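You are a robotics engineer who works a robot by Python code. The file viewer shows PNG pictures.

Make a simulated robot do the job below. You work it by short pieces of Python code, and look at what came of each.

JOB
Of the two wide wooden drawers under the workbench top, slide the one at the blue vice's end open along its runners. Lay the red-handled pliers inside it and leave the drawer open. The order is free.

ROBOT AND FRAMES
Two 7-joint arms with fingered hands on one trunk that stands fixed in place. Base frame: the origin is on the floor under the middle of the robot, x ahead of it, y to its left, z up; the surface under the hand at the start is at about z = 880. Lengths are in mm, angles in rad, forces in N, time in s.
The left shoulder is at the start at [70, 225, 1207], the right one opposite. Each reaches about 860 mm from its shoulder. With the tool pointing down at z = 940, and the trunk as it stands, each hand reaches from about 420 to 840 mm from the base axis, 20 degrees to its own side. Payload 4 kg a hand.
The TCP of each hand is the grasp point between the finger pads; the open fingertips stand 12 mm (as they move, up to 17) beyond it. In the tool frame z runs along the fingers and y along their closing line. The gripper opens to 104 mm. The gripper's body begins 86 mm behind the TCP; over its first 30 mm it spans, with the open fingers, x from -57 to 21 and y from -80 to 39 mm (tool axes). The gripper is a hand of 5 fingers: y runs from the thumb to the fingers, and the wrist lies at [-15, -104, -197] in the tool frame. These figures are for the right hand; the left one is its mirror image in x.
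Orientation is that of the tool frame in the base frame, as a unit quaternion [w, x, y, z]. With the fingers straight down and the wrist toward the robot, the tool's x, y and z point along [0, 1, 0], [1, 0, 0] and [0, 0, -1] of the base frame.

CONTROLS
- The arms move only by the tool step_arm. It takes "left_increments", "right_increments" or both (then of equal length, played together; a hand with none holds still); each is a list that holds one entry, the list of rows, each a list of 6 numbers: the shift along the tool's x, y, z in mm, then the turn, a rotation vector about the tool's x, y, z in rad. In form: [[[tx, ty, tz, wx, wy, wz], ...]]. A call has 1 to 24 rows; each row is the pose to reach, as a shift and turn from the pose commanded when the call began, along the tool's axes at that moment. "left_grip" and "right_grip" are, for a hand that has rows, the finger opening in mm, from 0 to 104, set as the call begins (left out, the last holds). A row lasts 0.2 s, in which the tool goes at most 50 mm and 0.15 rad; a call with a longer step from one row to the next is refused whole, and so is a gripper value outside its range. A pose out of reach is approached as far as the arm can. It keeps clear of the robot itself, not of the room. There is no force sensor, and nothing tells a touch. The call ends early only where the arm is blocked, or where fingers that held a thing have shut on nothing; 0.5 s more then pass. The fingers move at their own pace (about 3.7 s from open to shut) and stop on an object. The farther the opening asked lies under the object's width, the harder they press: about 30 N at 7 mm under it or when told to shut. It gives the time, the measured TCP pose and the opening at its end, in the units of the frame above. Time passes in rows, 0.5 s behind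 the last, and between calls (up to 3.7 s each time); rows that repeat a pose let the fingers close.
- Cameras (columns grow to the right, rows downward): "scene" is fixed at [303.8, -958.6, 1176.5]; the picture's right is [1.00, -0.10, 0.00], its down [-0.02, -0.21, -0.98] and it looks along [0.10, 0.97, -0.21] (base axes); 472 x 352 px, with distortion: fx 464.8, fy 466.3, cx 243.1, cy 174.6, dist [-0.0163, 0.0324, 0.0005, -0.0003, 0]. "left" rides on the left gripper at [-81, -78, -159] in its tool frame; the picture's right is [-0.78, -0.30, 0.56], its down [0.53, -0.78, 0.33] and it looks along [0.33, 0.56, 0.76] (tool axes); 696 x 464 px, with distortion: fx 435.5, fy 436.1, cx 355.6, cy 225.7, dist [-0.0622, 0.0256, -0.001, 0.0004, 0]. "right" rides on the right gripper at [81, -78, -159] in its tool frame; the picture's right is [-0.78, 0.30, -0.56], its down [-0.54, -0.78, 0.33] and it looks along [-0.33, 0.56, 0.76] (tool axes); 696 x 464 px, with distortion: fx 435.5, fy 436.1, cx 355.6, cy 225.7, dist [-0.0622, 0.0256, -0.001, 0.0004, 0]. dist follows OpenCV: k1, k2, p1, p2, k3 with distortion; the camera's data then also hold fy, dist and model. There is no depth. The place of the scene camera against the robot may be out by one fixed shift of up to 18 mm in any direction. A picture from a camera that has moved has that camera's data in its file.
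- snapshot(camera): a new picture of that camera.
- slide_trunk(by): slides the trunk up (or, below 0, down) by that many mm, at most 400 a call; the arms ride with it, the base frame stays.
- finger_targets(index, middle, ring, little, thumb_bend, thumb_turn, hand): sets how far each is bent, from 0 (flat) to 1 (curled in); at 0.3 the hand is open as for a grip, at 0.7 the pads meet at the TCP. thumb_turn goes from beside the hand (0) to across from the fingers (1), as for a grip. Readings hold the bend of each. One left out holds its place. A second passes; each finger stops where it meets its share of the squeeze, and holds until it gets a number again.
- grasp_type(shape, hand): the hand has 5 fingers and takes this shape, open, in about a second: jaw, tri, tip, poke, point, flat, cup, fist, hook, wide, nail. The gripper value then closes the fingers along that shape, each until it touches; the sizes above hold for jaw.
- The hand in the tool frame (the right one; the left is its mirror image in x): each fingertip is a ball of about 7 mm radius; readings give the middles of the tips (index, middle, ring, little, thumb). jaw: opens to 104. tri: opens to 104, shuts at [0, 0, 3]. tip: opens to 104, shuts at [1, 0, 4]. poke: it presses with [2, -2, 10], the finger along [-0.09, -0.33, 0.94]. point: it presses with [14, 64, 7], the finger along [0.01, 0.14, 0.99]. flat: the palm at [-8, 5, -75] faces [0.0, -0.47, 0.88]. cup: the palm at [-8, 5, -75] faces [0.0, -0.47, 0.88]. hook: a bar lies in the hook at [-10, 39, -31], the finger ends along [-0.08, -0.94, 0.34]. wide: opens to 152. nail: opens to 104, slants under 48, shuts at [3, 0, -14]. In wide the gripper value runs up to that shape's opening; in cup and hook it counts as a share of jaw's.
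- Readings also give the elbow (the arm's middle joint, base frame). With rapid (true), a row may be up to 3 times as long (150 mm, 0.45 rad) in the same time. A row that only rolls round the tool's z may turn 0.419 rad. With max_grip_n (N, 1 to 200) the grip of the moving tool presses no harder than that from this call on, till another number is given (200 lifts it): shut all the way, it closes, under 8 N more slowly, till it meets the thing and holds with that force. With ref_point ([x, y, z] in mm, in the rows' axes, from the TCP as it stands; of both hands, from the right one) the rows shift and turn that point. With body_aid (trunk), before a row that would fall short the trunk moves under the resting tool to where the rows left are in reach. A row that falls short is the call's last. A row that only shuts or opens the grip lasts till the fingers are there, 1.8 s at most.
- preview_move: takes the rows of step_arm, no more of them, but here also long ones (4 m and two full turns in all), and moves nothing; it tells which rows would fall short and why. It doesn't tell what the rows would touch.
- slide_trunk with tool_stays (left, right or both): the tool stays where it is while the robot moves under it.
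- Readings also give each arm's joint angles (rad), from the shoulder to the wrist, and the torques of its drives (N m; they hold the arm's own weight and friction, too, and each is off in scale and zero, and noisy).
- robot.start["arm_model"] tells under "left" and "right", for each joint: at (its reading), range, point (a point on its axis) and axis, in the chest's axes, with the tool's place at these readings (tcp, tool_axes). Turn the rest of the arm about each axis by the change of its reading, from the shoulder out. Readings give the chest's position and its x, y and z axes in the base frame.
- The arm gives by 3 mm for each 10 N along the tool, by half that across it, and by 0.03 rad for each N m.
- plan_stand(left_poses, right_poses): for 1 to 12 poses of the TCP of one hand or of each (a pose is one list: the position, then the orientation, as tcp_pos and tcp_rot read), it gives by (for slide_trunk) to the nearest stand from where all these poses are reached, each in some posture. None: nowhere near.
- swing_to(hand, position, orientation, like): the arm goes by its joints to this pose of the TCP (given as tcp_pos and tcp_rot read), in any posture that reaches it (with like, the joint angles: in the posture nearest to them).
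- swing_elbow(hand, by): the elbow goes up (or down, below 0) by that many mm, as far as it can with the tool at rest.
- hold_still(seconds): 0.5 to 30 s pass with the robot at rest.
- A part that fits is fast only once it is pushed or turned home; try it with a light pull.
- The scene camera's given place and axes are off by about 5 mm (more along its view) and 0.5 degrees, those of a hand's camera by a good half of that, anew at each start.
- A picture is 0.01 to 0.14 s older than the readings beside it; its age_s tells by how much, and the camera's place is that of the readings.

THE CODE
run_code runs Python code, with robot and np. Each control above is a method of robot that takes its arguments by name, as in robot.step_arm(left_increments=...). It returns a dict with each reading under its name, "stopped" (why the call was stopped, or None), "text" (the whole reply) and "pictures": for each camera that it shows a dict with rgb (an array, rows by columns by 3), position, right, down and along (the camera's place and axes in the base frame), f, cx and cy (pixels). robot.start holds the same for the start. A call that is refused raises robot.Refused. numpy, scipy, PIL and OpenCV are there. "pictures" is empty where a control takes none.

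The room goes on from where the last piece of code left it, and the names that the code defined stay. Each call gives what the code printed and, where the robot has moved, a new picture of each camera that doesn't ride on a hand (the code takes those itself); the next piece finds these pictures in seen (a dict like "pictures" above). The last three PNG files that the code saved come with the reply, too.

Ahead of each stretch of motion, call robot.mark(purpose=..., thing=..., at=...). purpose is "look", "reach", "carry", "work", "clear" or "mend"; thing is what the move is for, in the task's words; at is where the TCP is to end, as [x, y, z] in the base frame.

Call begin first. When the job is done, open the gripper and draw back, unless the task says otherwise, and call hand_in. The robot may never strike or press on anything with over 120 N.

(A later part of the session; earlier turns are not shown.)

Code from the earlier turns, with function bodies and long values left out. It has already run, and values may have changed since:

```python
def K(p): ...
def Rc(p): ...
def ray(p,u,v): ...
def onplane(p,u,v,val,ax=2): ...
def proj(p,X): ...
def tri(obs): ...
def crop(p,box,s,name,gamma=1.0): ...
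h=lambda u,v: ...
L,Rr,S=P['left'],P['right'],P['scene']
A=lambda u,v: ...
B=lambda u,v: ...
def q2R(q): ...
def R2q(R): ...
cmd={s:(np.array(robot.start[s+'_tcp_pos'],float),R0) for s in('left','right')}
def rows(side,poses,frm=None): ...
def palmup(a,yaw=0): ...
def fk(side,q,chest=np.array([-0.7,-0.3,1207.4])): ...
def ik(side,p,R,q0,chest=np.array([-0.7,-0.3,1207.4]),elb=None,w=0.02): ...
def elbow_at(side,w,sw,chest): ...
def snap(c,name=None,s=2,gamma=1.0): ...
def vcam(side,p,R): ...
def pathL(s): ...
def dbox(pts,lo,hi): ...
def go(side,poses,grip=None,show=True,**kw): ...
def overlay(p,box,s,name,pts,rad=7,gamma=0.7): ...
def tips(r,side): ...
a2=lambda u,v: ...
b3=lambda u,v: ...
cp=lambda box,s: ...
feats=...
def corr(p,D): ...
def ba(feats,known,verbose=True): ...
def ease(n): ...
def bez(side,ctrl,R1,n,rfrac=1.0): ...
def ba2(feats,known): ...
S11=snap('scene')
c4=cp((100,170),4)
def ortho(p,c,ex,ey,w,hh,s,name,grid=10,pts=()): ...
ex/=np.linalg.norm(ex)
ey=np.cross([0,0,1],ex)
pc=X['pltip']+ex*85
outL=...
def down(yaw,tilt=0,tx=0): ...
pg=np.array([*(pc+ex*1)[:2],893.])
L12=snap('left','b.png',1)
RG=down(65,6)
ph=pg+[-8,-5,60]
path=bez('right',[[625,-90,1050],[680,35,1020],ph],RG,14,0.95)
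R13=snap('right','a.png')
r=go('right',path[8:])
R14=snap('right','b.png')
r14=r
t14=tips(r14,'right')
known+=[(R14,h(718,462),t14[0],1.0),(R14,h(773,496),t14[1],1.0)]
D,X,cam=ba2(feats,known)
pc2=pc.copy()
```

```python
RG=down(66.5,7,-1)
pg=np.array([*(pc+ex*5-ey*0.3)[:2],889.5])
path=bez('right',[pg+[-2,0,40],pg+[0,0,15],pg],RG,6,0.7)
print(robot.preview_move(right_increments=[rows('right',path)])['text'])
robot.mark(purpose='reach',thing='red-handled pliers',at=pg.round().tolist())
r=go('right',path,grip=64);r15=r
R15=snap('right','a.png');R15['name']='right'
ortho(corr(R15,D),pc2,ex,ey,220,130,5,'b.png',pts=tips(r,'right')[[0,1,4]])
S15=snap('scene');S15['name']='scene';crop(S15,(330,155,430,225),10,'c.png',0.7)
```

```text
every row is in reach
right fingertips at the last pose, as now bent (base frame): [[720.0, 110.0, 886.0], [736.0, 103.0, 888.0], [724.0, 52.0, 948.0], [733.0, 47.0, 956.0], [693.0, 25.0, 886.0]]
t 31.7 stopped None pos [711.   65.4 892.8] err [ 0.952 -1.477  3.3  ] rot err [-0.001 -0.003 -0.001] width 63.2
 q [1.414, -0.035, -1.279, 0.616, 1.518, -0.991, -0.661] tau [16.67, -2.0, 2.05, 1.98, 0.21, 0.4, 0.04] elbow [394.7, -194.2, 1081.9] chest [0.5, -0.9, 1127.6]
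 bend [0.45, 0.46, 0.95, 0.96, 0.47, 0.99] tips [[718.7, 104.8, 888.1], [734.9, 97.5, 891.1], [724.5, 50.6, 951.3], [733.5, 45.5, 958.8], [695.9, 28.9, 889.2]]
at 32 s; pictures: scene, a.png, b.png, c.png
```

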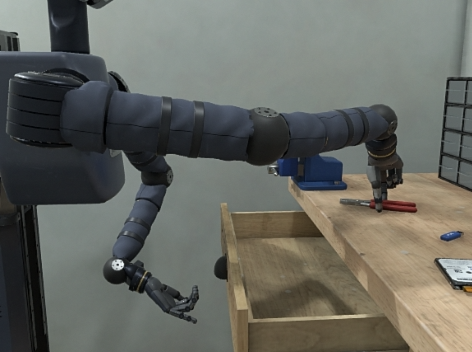

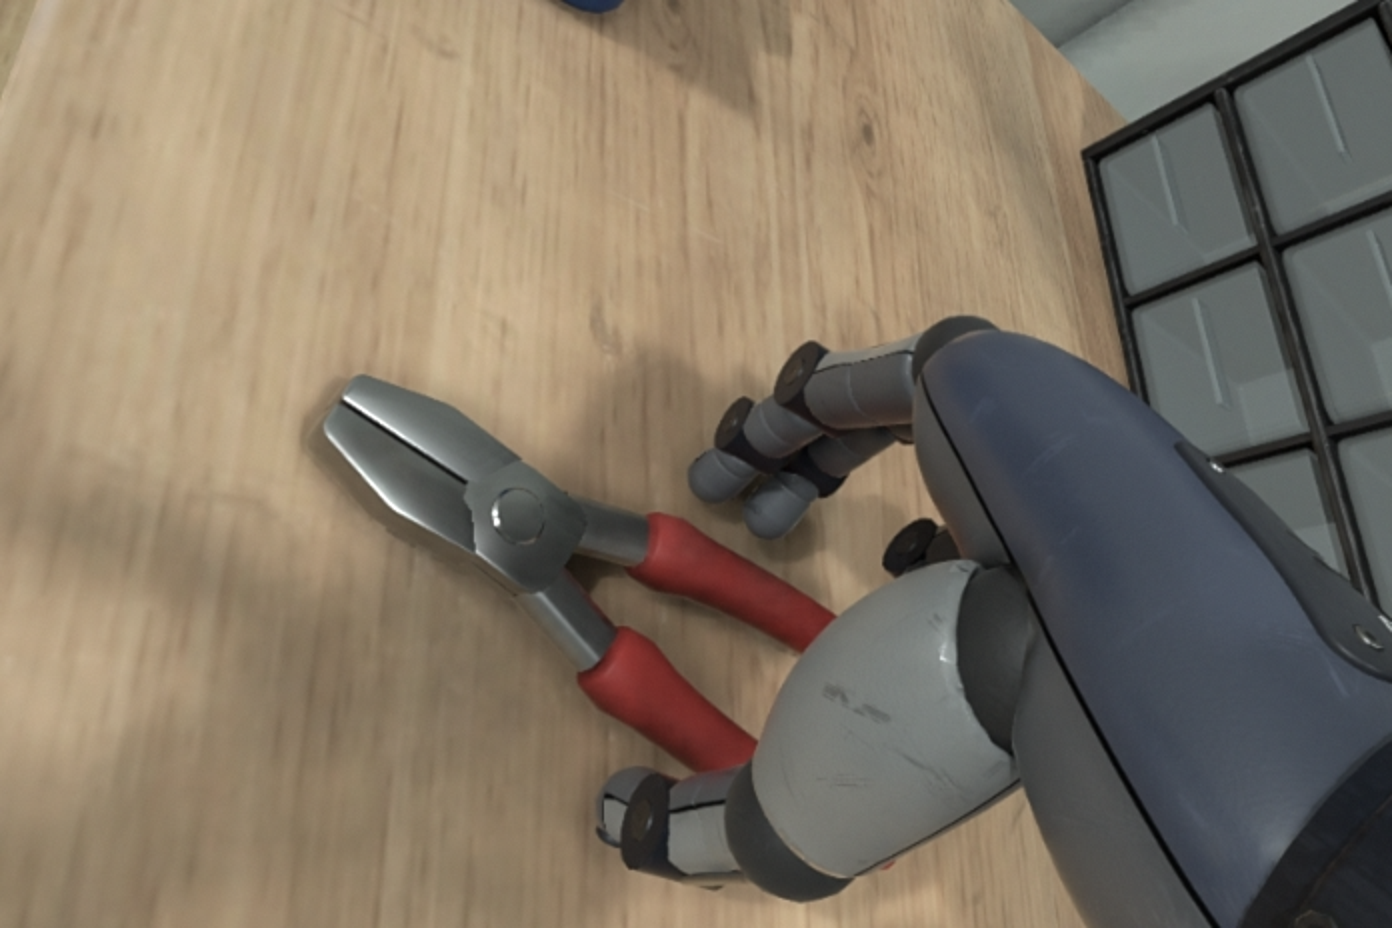

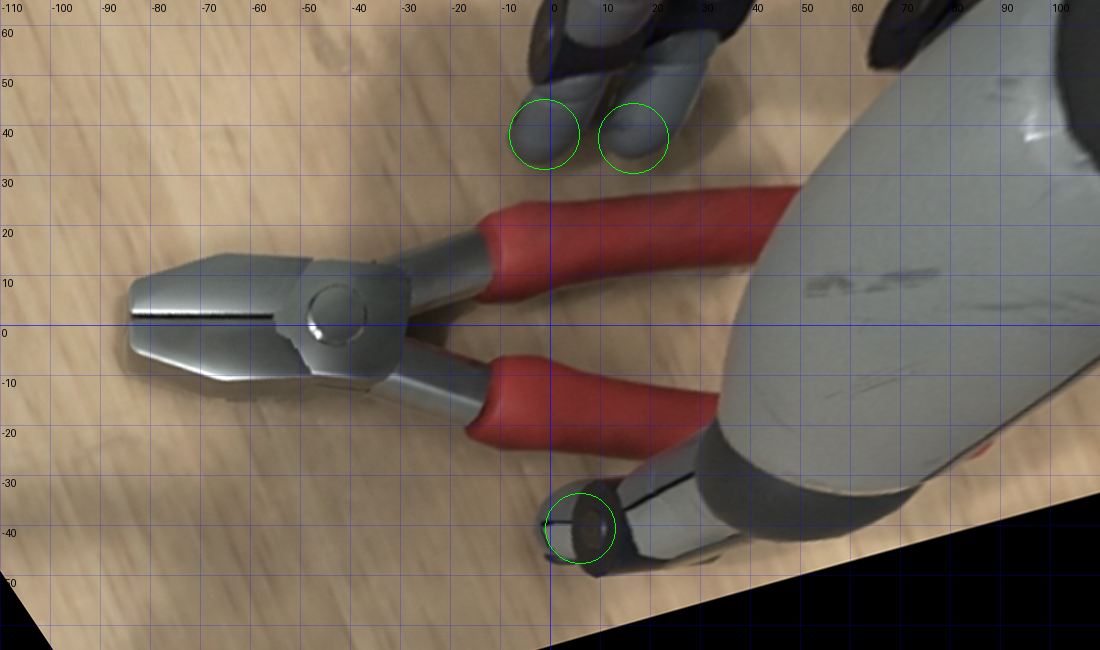

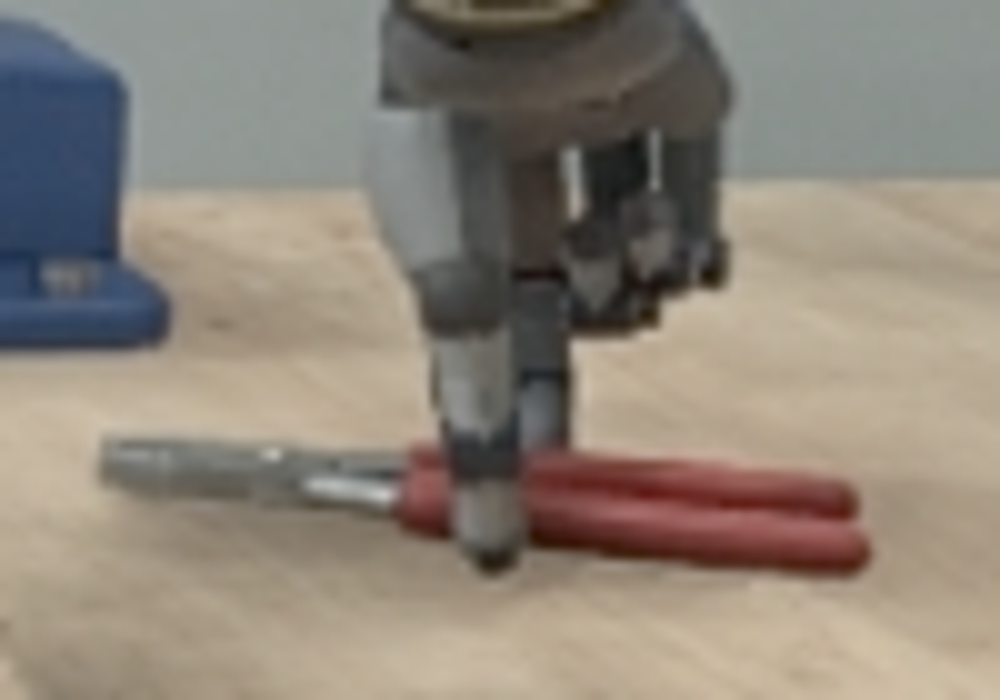

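```python
pq=pg+[0,0,1.5]
r=go('right',[(pq,RG)]*5,grip=0,max_grip_n=25);r16=r
print(r['right_fingertips'])
R16=snap('right','a.png');R16['name']='right'
```

```text
t 33.2 stopped None pos [710.9  67.5 893.4] err [0.852 0.623 2.4  ] rot err [-0.001 -0.005 -0.001] width 46.2
 q [1.414, -0.035, -1.278, 0.62, 1.518, -0.99, -0.658] tau [17.25, -0.77, 2.16, 1.35, -0.02, -0.01, 0.02] elbow [394.7, -194.2, 1081.9] chest [1.0, -0.7, 1127.5]
 bend [0.54, 0.53, 0.95, 0.96, 0.5, 1.0] tips [[715.1, 95.5, 887.9], [731.1, 90.5, 891.0], [724.2, 52.7, 951.9], [733.3, 47.7, 959.5], [697.2, 36.1, 890.3]]
[[8.0, 27.3, 5.0], [-8.9, 29.1, 4.1], [-25.4, -7.2, -55.9], [-36.6, -8.1, -62.1], [0.4, -34.3, 2.4]]
at 33 s; pictures: scene, a.png
```

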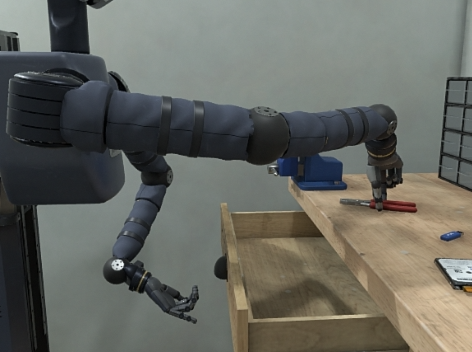

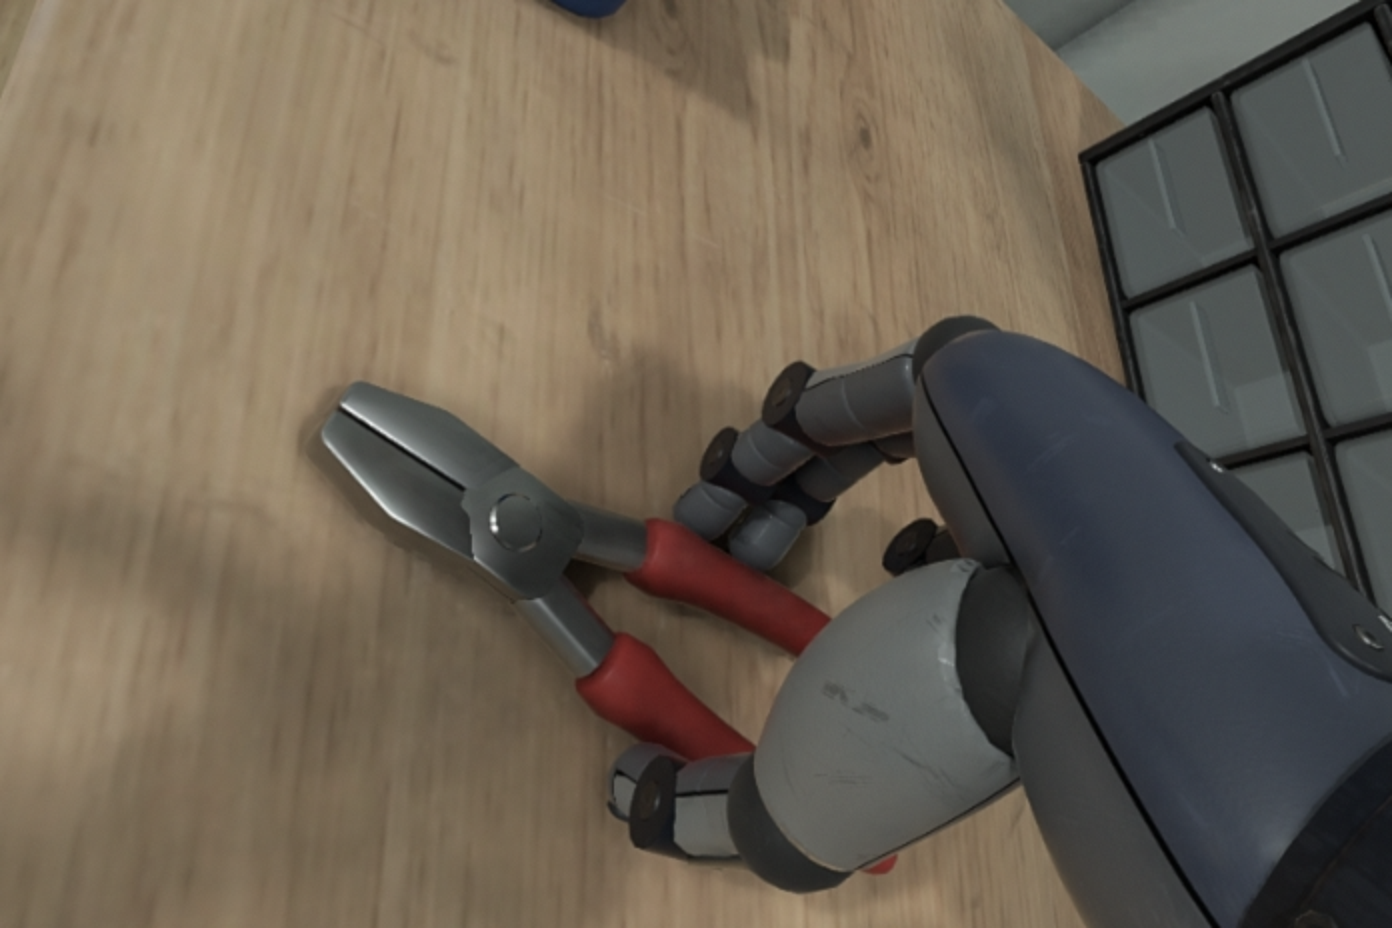

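```python
robot.mark(purpose='carry',thing='red-handled pliers',at=[470,-40,740])
r=go('right',[(pq+d,RG) for d in([0,0,2],[0,0,7],[0,0,15],[-1,0,25],[-4,-1,36])]);r17=r
print(r['right_fingertips'])
R17=snap('right','a.png');R17['name']='right'
S17=snap('scene');S17['name']='scene';crop(S17,(330,155,430,225),10,'c.png',0.7)
```

```text
t 34.7 stopped None pos [705.9  64.4 926. ] err [-0.148 -1.477 -1.   ] rot err [-0.003 -0.002 -0.001] width 36.7
 q [1.482, 0.002, -1.333, 0.689, 1.573, -1.019, -0.595] tau [21.29, -1.51, 4.96, 1.56, 0.41, 0.68, 0.01] elbow [400.3, -205.5, 1100.5] chest [0.1, 0.4, 1128.2]
 bend [0.56, 0.56, 1.0, 1.0, 0.55, 1.0] tips [[708.2, 90.7, 921.2], [724.9, 84.1, 923.3], [718.1, 51.2, 993.7], [728.5, 46.9, 1000.3], [694.2, 35.0, 922.3]]
[[8.9, 25.0, 4.1], [-9.1, 25.6, 4.3], [-24.8, -6.2, -65.2], [-36.8, -5.9, -70.3], [-0.5, -31.7, 3.3]]
at 35 s; pictures: scene, a.png, c.png
```

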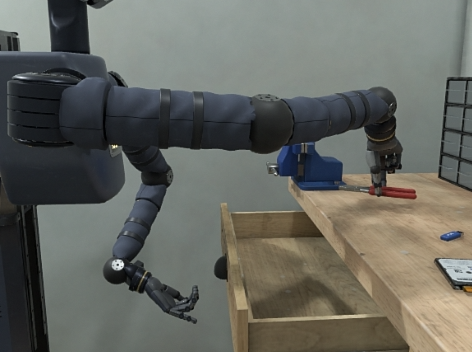

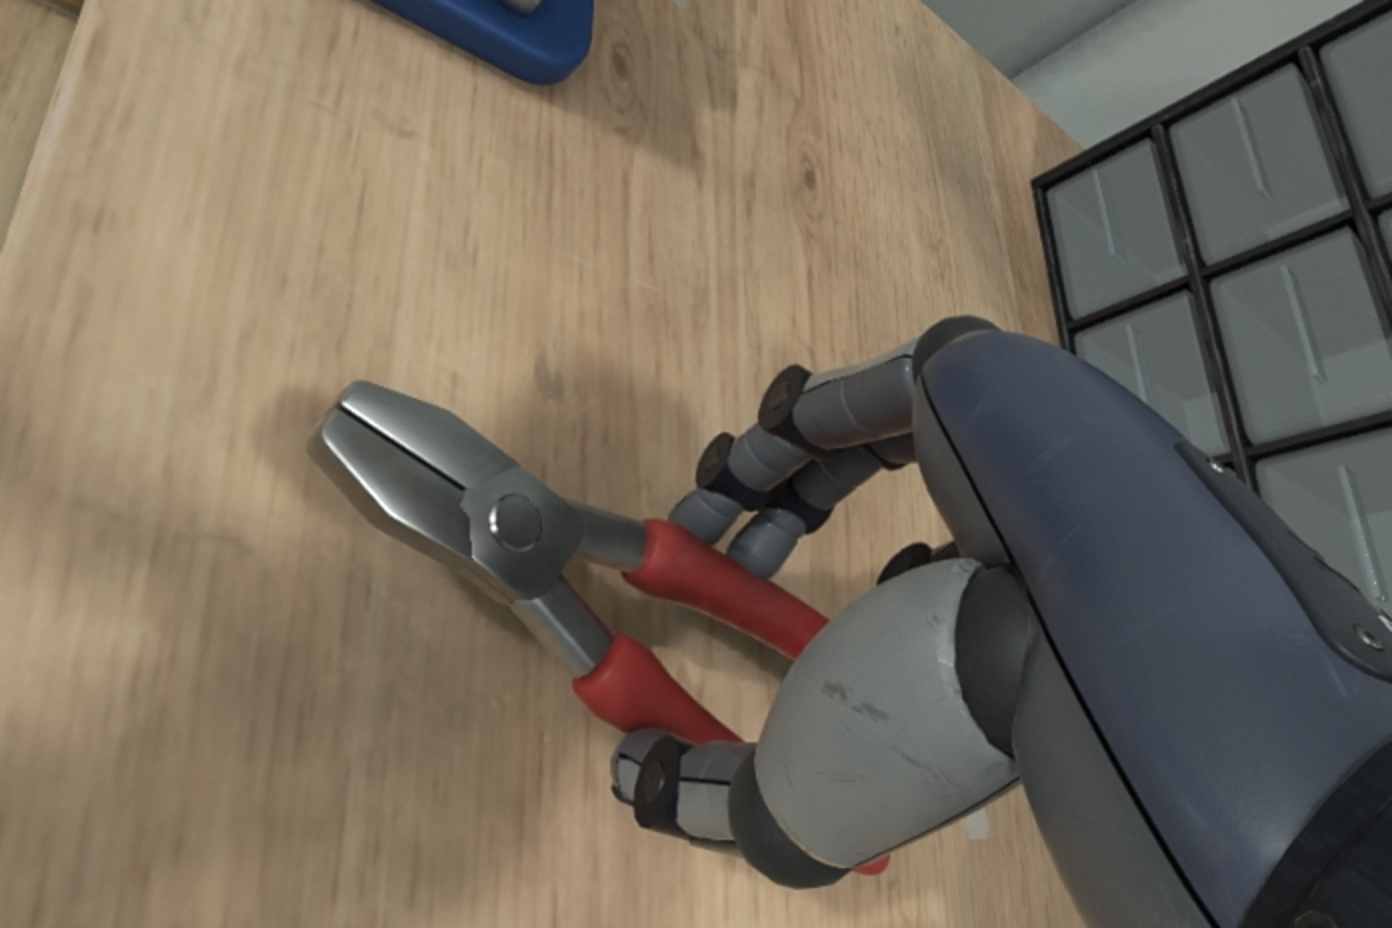

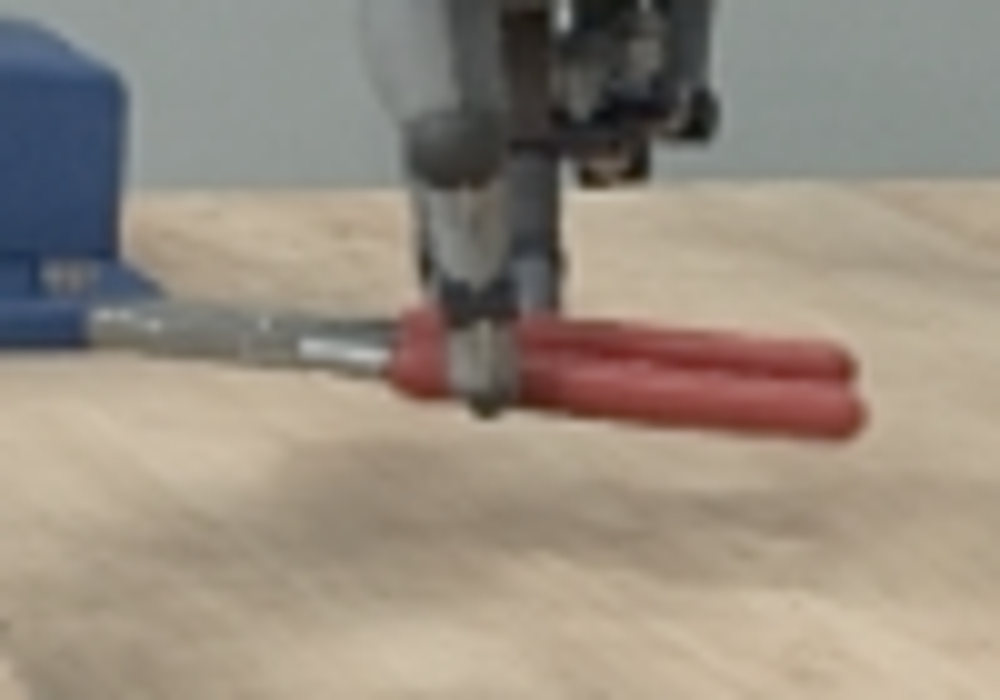

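```python
RP=down(25,7,-1)
pa=np.array([474,-20,850.])
path=bez('right',[[680,55,975],[500,-10,975],[474,-20,950],pa],RP,14,0.75)
plbox=RG.inv().apply(np.array([pc+ex*u+ey*v+[0,0,-7] for u in(-85,0,90) for v in(-29,29)])-np.array(r16['right_tcp_pos']))
print([round(dbox(p+R.apply(plbox),[565,-1000,840],[1000,450,880])) for p,R in path])
pv=robot.preview_move(right_increments=[rows('right',path+[(np.array([474,-20,z]),RP) for z in(800,760,730)])]);print(pv['text'])
if pv['text'].startswith('every'):
    robot.mark(purpose='carry',thing='red-handled pliers',at=[474,-20,738])
    r=go('right',path);r18=r
    R18=snap('right','a.png',2,0.8);R18['name']='right'
    S18=snap('scene');S18['name']='scene';crop(S18,(100,70,420,352),4,'c.png',0.7)
```

```text
[37, 45, 53, 61, 65, 66, 63, 54, 40, 28, 23, 27, 28, 28]
every row is in reach
right fingertips at the last pose, as now bent (base frame): [[493.0, -3.0, 726.0], [502.0, -18.0, 728.0], [475.0, -39.0, 798.0], [480.0, -49.0, 804.0], [445.0, -35.0, 727.0]]
t 37.9 stopped None pos [473.3 -19.6 851.1] err [-0.7  0.4  1.1] rot err [-0.001  0.001  0.004] width 36.7
 q [1.424, 0.504, -1.686, 2.096, 0.698, -1.342, 1.237] tau [13.47, -0.59, 6.41, 1.42, -0.86, 0.09, 0.14] elbow [366.5, -367.5, 1079.4] chest [1.4, 0.3, 1124.8]
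 bend [0.56, 0.56, 1.0, 1.0, 0.55, 1.0] tips [[492.4, -1.3, 846.3], [500.6, -17.3, 848.4], [475.5, -37.3, 919.1], [479.5, -47.4, 925.8], [445.7, -34.9, 848.1]]
at 38 s; pictures: scene, a.png, c.png
```

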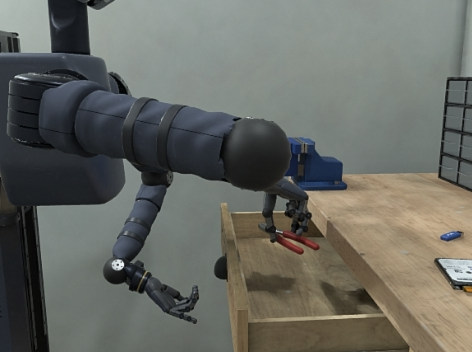

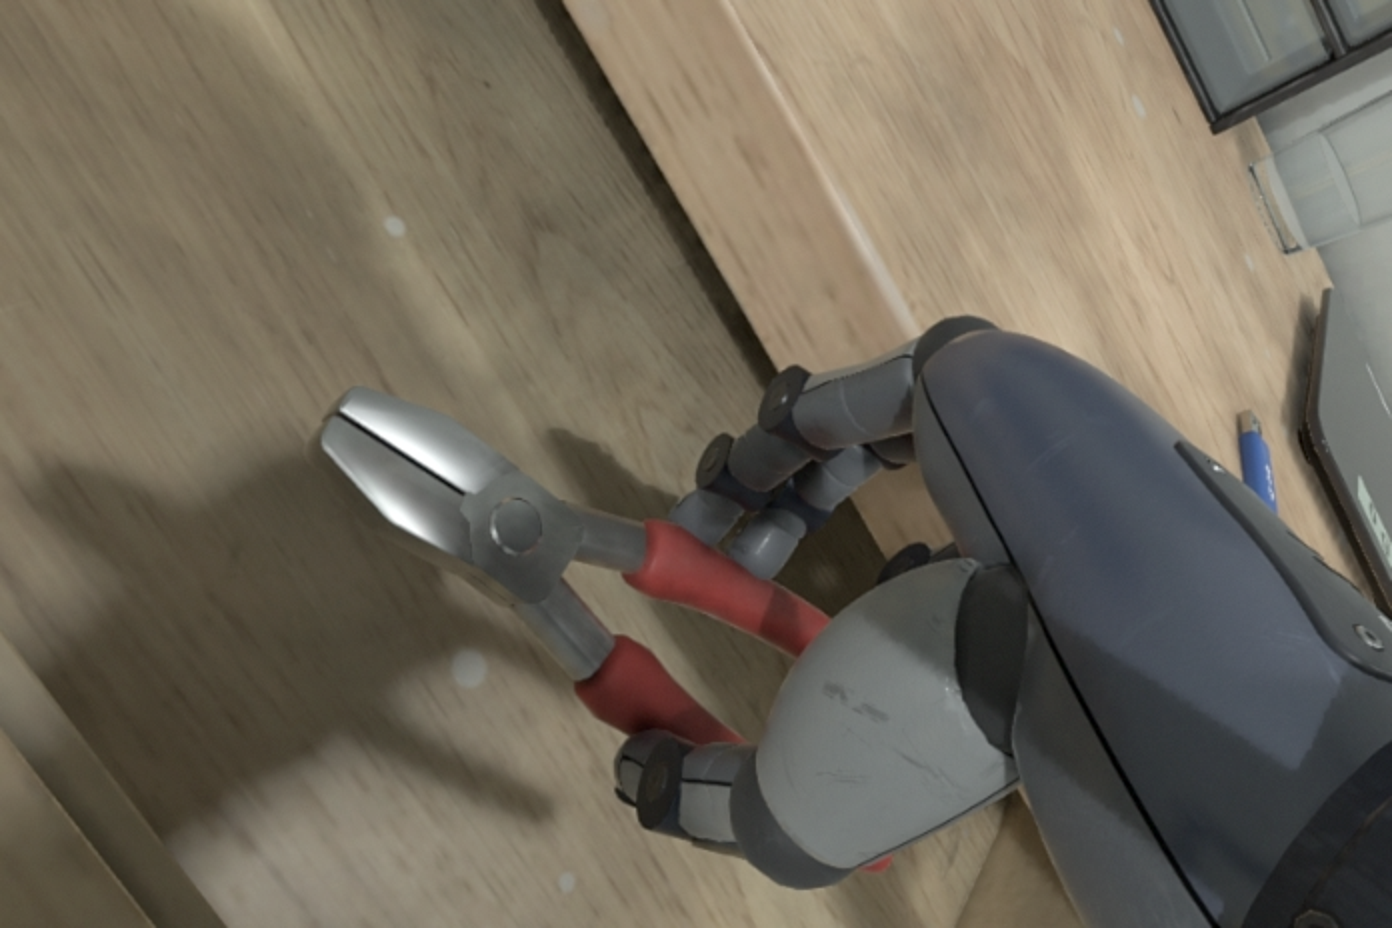

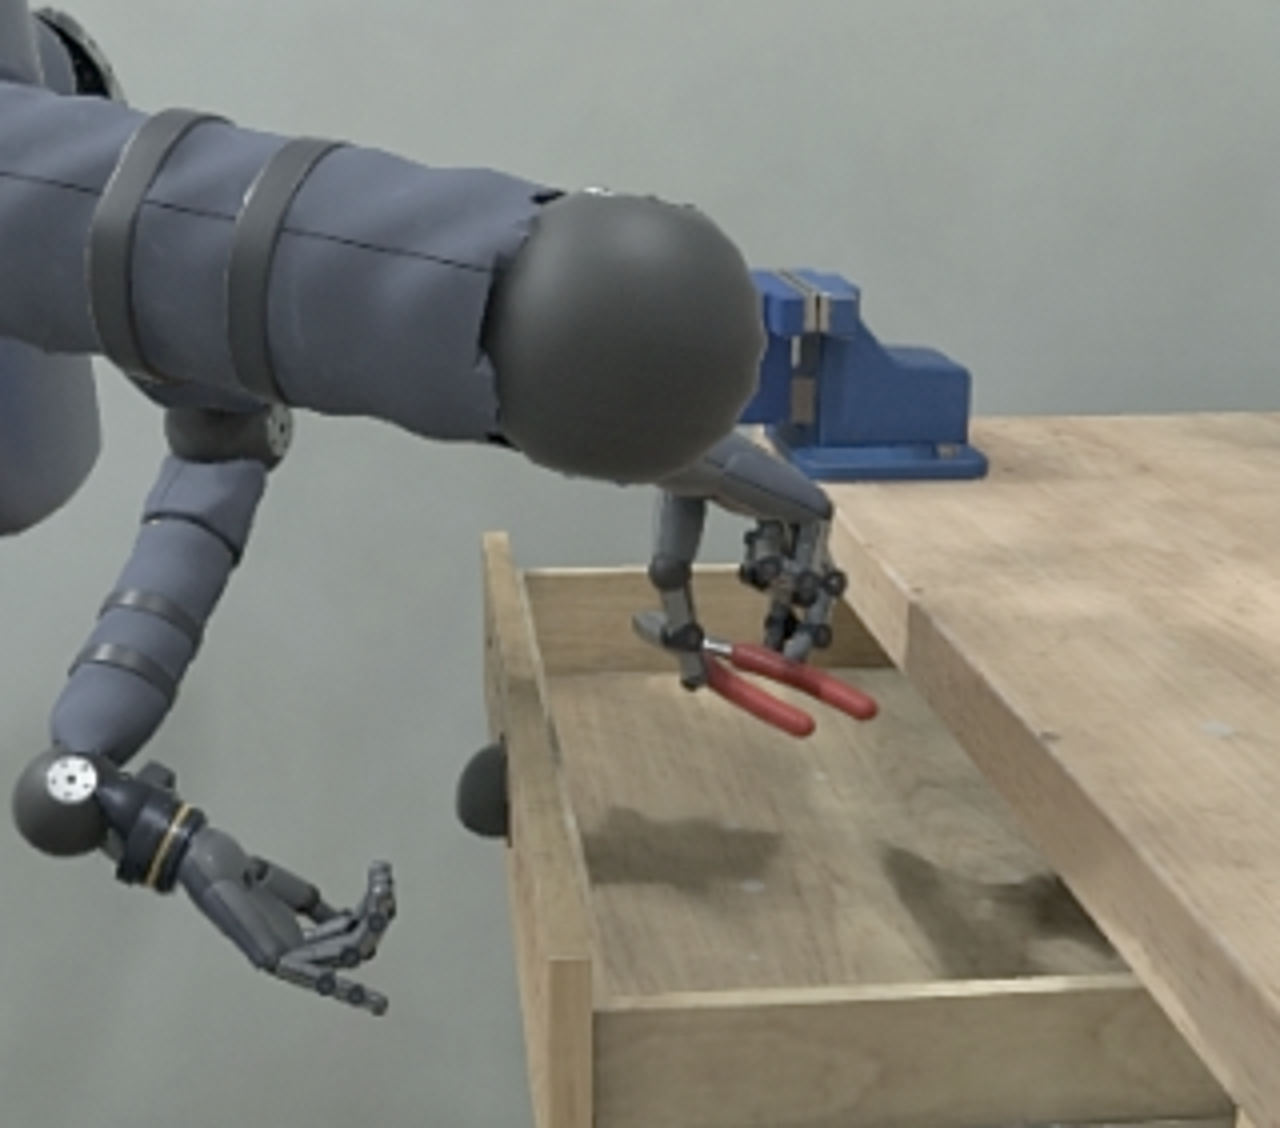

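```python
Sc=corr(S11,D);Rc18=corr(R18,D)
fl=[tri([(Sc,*c4(752,486)),(Rc18,*h(469,668))]),tri([(Sc,*c4(820,377)),(Rc18,*h(394,227))]),tri([(Sc,*c4(753,557)),(Rc18,*h(567,882))])]
for f_ in fl:print(f_)
print('bench edge',onplane(Rc18,*h(800,145),879),'front inner top',onplane(Rc18,*h(80,835),824.5))
```

```text
(array([481.886, -20.555, 720.59 ]), [1.0, 1.0])
(array([552.152, 125.91 , 720.08 ]), [1.0, 1.0])
(array([467.52 , -99.353, 720.817]), [0.8, 0.8])
bench edge [562.845  63.168 879.   ] front inner top [369.119  20.473 824.5  ]
at 38 s; pictures: none, as the robot has not moved
```

```python
pp=np.array([474,-20,734.5])
robot.mark(purpose='carry',thing='red-handled pliers',at=pp.tolist())
r=go('right',[(np.array([474,-20,z]),RP) for z in(840,822,800,778,760,747,740,736.5,734.5)]);r19=r
R19=snap('right','a.png',2,0.8);R19['name']='right'
S19=snap('scene');S19['name']='scene';crop(S19,(190,180,380,340),6,'c.png',0.7)
```

```text
t 39.9 stopped None pos [474.9 -20.8 734.2] err [ 0.9 -0.8 -0.3] rot err [-0.001  0.001  0.002] width 36.5
 q [1.204, 0.469, -1.808, 1.93, 0.417, -1.196, 1.295] tau [13.79, -1.47, 5.72, 2.42, -0.75, -0.04, 0.11] elbow [349.3, -357.7, 1013.1] chest [1.4, -0.4, 1127.3]
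 bend [0.56, 0.56, 1.0, 1.0, 0.55, 1.0] tips [[494.0, -2.6, 729.4], [502.2, -18.5, 731.5], [477.1, -38.5, 802.2], [481.1, -48.6, 808.9], [446.1, -33.7, 731.5]]
at 40 s; pictures: scene, a.png, c.png
```

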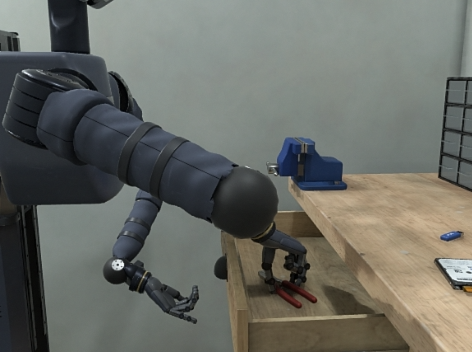

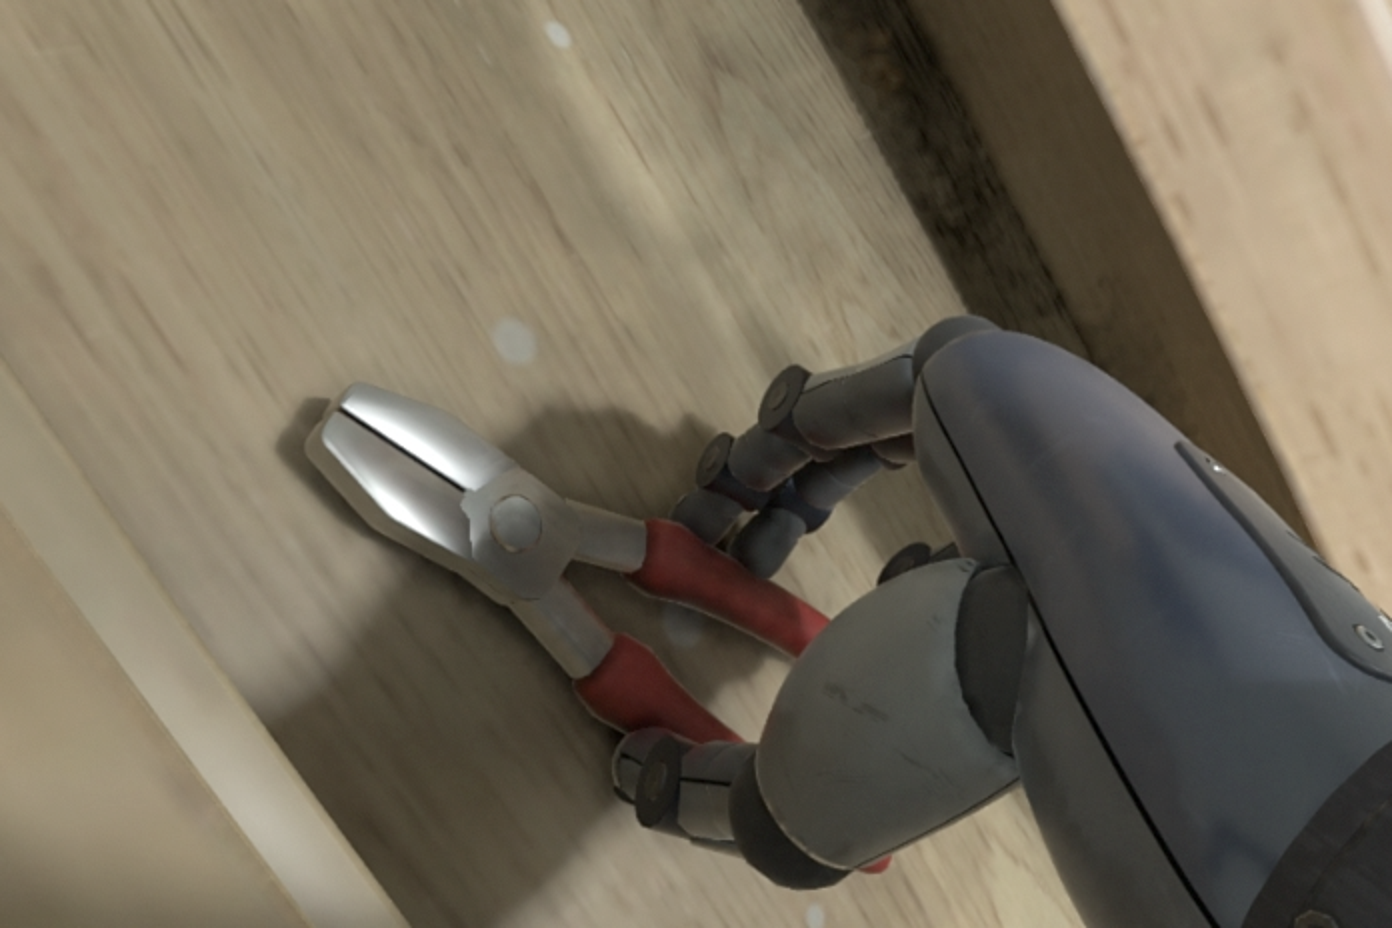

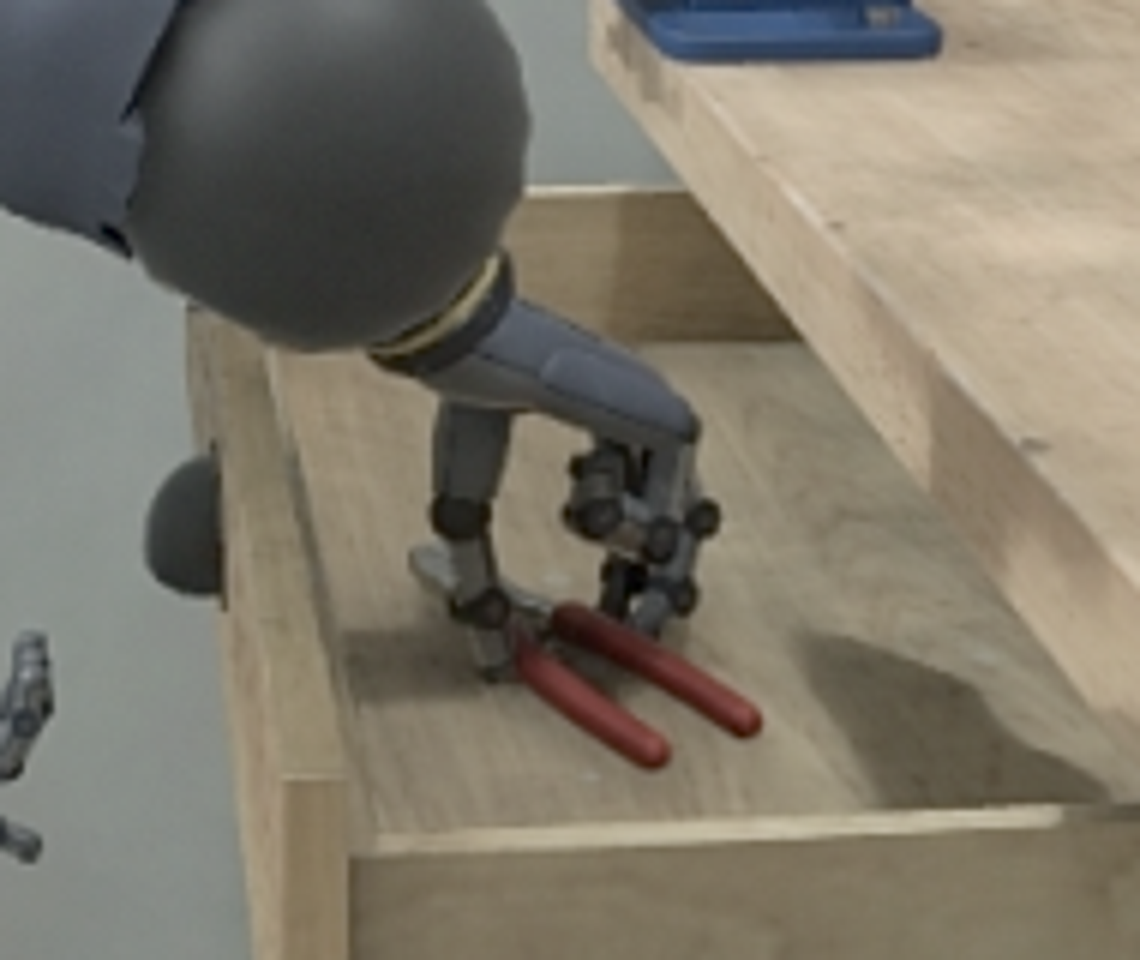

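```python
Rc19=corr(R19,D)
print(tri([(Sc,*c4(752,486)),(Rc18,*h(469,668)),(Rc19,*h(682,627))]),tri([(Rc18,*h(469,668)),(Rc19,*h(682,627))]))
print(tri([(Sc,*c4(820,377)),(Rc18,*h(394,227)),(Rc19,*h(556,34))]),tri([(Rc18,*h(394,227)),(Rc19,*h(556,34))]))
print(tri([(Sc,*c4(753,557)),(Rc18,*h(567,882)),(Rc19,*h(815,917))]),tri([(Rc18,*h(567,882)),(Rc19,*h(815,917))]))
print('bench same way',tri([(corr(R14,D),*h(523,402)),(corr(R16,D),*h(600,336))]),tri([(corr(R14,D),*h(779,195)),(corr(R16,D),*h(864,136))]))
```

```text
(array([481.222, -21.125, 720.299]), [0.4, 1.8, 1.6]) (array([486.209, -23.551, 711.887]), [1.2, 1.2])
(array([552.037, 125.724, 719.817]), [0.8, 1.3, 0.6]) (array([556.852, 127.725, 715.018]), [0.0, 0.0])
(array([467.168, -99.18 , 720.274]), [0.4, 1.4, 1.1]) (array([ 470.467, -103.248,  714.047]), [0.7, 0.7])
bench same way (array([691.24 , 142.213, 877.414]), [0.6, 0.6]) (array([809.517, 269.199, 877.655]), [0.1, 0.1])
at 40 s; pictures: none, as the robot has not moved
```

```python
robot.mark(purpose='carry',thing='red-handled pliers',at=[474,-20,729.5])
r=go('right',[(np.array([474,-20,z]),RP) for z in(731.5,729.5)]);r20=r
R20=snap('right','a.png',2,0.8);R20['name']='right'
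```

```text
t 40.4 stopped None pos [475.6 -20.1 734.1] err [ 1.6 -0.1  4.6] rot err [-0.    -0.002  0.002] width 36.9
 q [1.201, 0.468, -1.808, 1.923, 0.414, -1.192, 1.293] tau [10.51, -1.37, 4.13, 0.99, -0.45, 0.28, 0.08] elbow [350.1, -355.8, 1014.0] chest [-1.6, -0.0, 1126.6]
 bend [0.56, 0.56, 1.0, 1.0, 0.55, 1.0] tips [[494.7, -1.9, 729.4], [502.4, -17.1, 733.3], [477.6, -37.8, 802.1], [481.6, -48.0, 808.8], [446.8, -33.0, 731.3]]
at 40 s; pictures: scene, a.png
```

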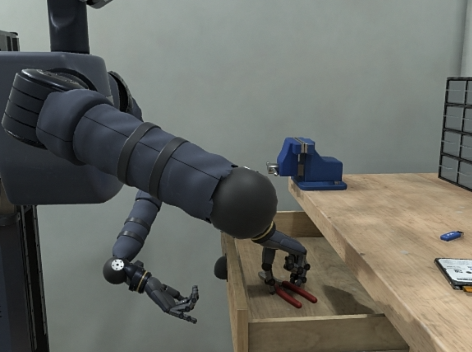

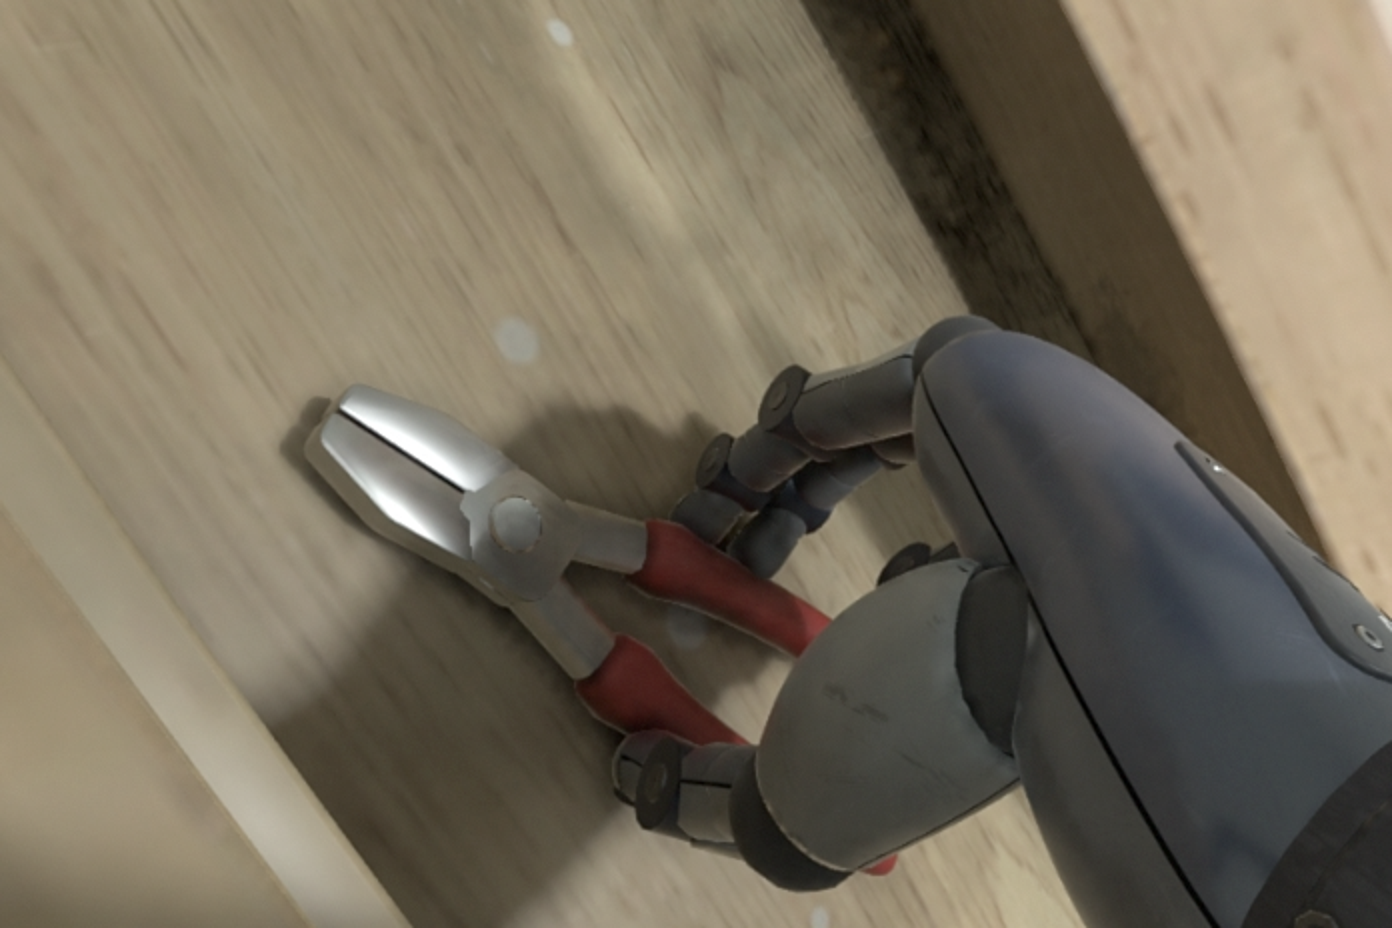

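```python
pe=np.array([480,-110,1000.])
robot.mark(purpose='clear',thing='red-handled pliers',at=pe.tolist())
r=go('right',[(np.array([474.5,-20,z]),RP) for z in(733,734.5,735,735,735.5)],grip=68)
R21=snap('right','a.png',1,0.8)
if r['right_width']>60:
    r=go('right',[(np.array([474,-20,z]),RP) for z in(742,758,785,820,858,895)]+[(np.array(p),down(y,7,-1)) for p,y in(([474,-28,930],24),([476,-47,960],21),([478,-73,983],18),([479,-97,996],16),(pe,15))])
    R22=snap('right','b.png',2,0.8);R22['name']='right'
    S22=snap('scene','c.png',3,0.8);S22['name']='scene'
```

```text
t 41.9 stopped None pos [475.  -21.9 736.5] err [ 0.5 -1.9  1. ] rot err [-0.001  0.001  0.002] width 68.1
 q [1.204, 0.471, -1.805, 1.929, 0.419, -1.196, 1.29] tau [13.17, -0.71, 4.94, 2.57, -0.64, -0.03, 0.07] elbow [352.0, -359.6, 1017.0] chest [-0.3, -0.9, 1127.1]
 bend [0.44, 0.44, 0.96, 0.97, 0.44, 0.99] tips [[508.8, 3.4, 731.9], [515.9, -13.9, 734.7], [477.0, -41.3, 795.1], [477.9, -51.9, 802.7], [435.3, -40.8, 733.4]]
t 44.6 stopped None pos [ 478.5 -111.2 1001.1] err [-1.5 -1.2  1.1] rot err [ 0.001  0.004 -0.   ] width 68.1
 q [1.688, 0.749, -1.452, 2.204, 1.103, -1.527, 1.147] tau [12.03, -1.44, 5.27, -1.47, -0.79, 0.02, 0.18] elbow [321.5, -435.2, 1163.3] chest [-0.4, -1.0, 1127.6]
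 bend [0.44, 0.44, 0.95, 0.96, 0.44, 0.99] tips [[516.2, -92.3, 996.4], [520.2, -110.5, 999.2], [475.3, -130.8, 1059.1], [476.3, -141.4, 1067.3], [437.6, -123.2, 998.1]]
at 45 s; pictures: scene, a.png, b.png, c.png
```

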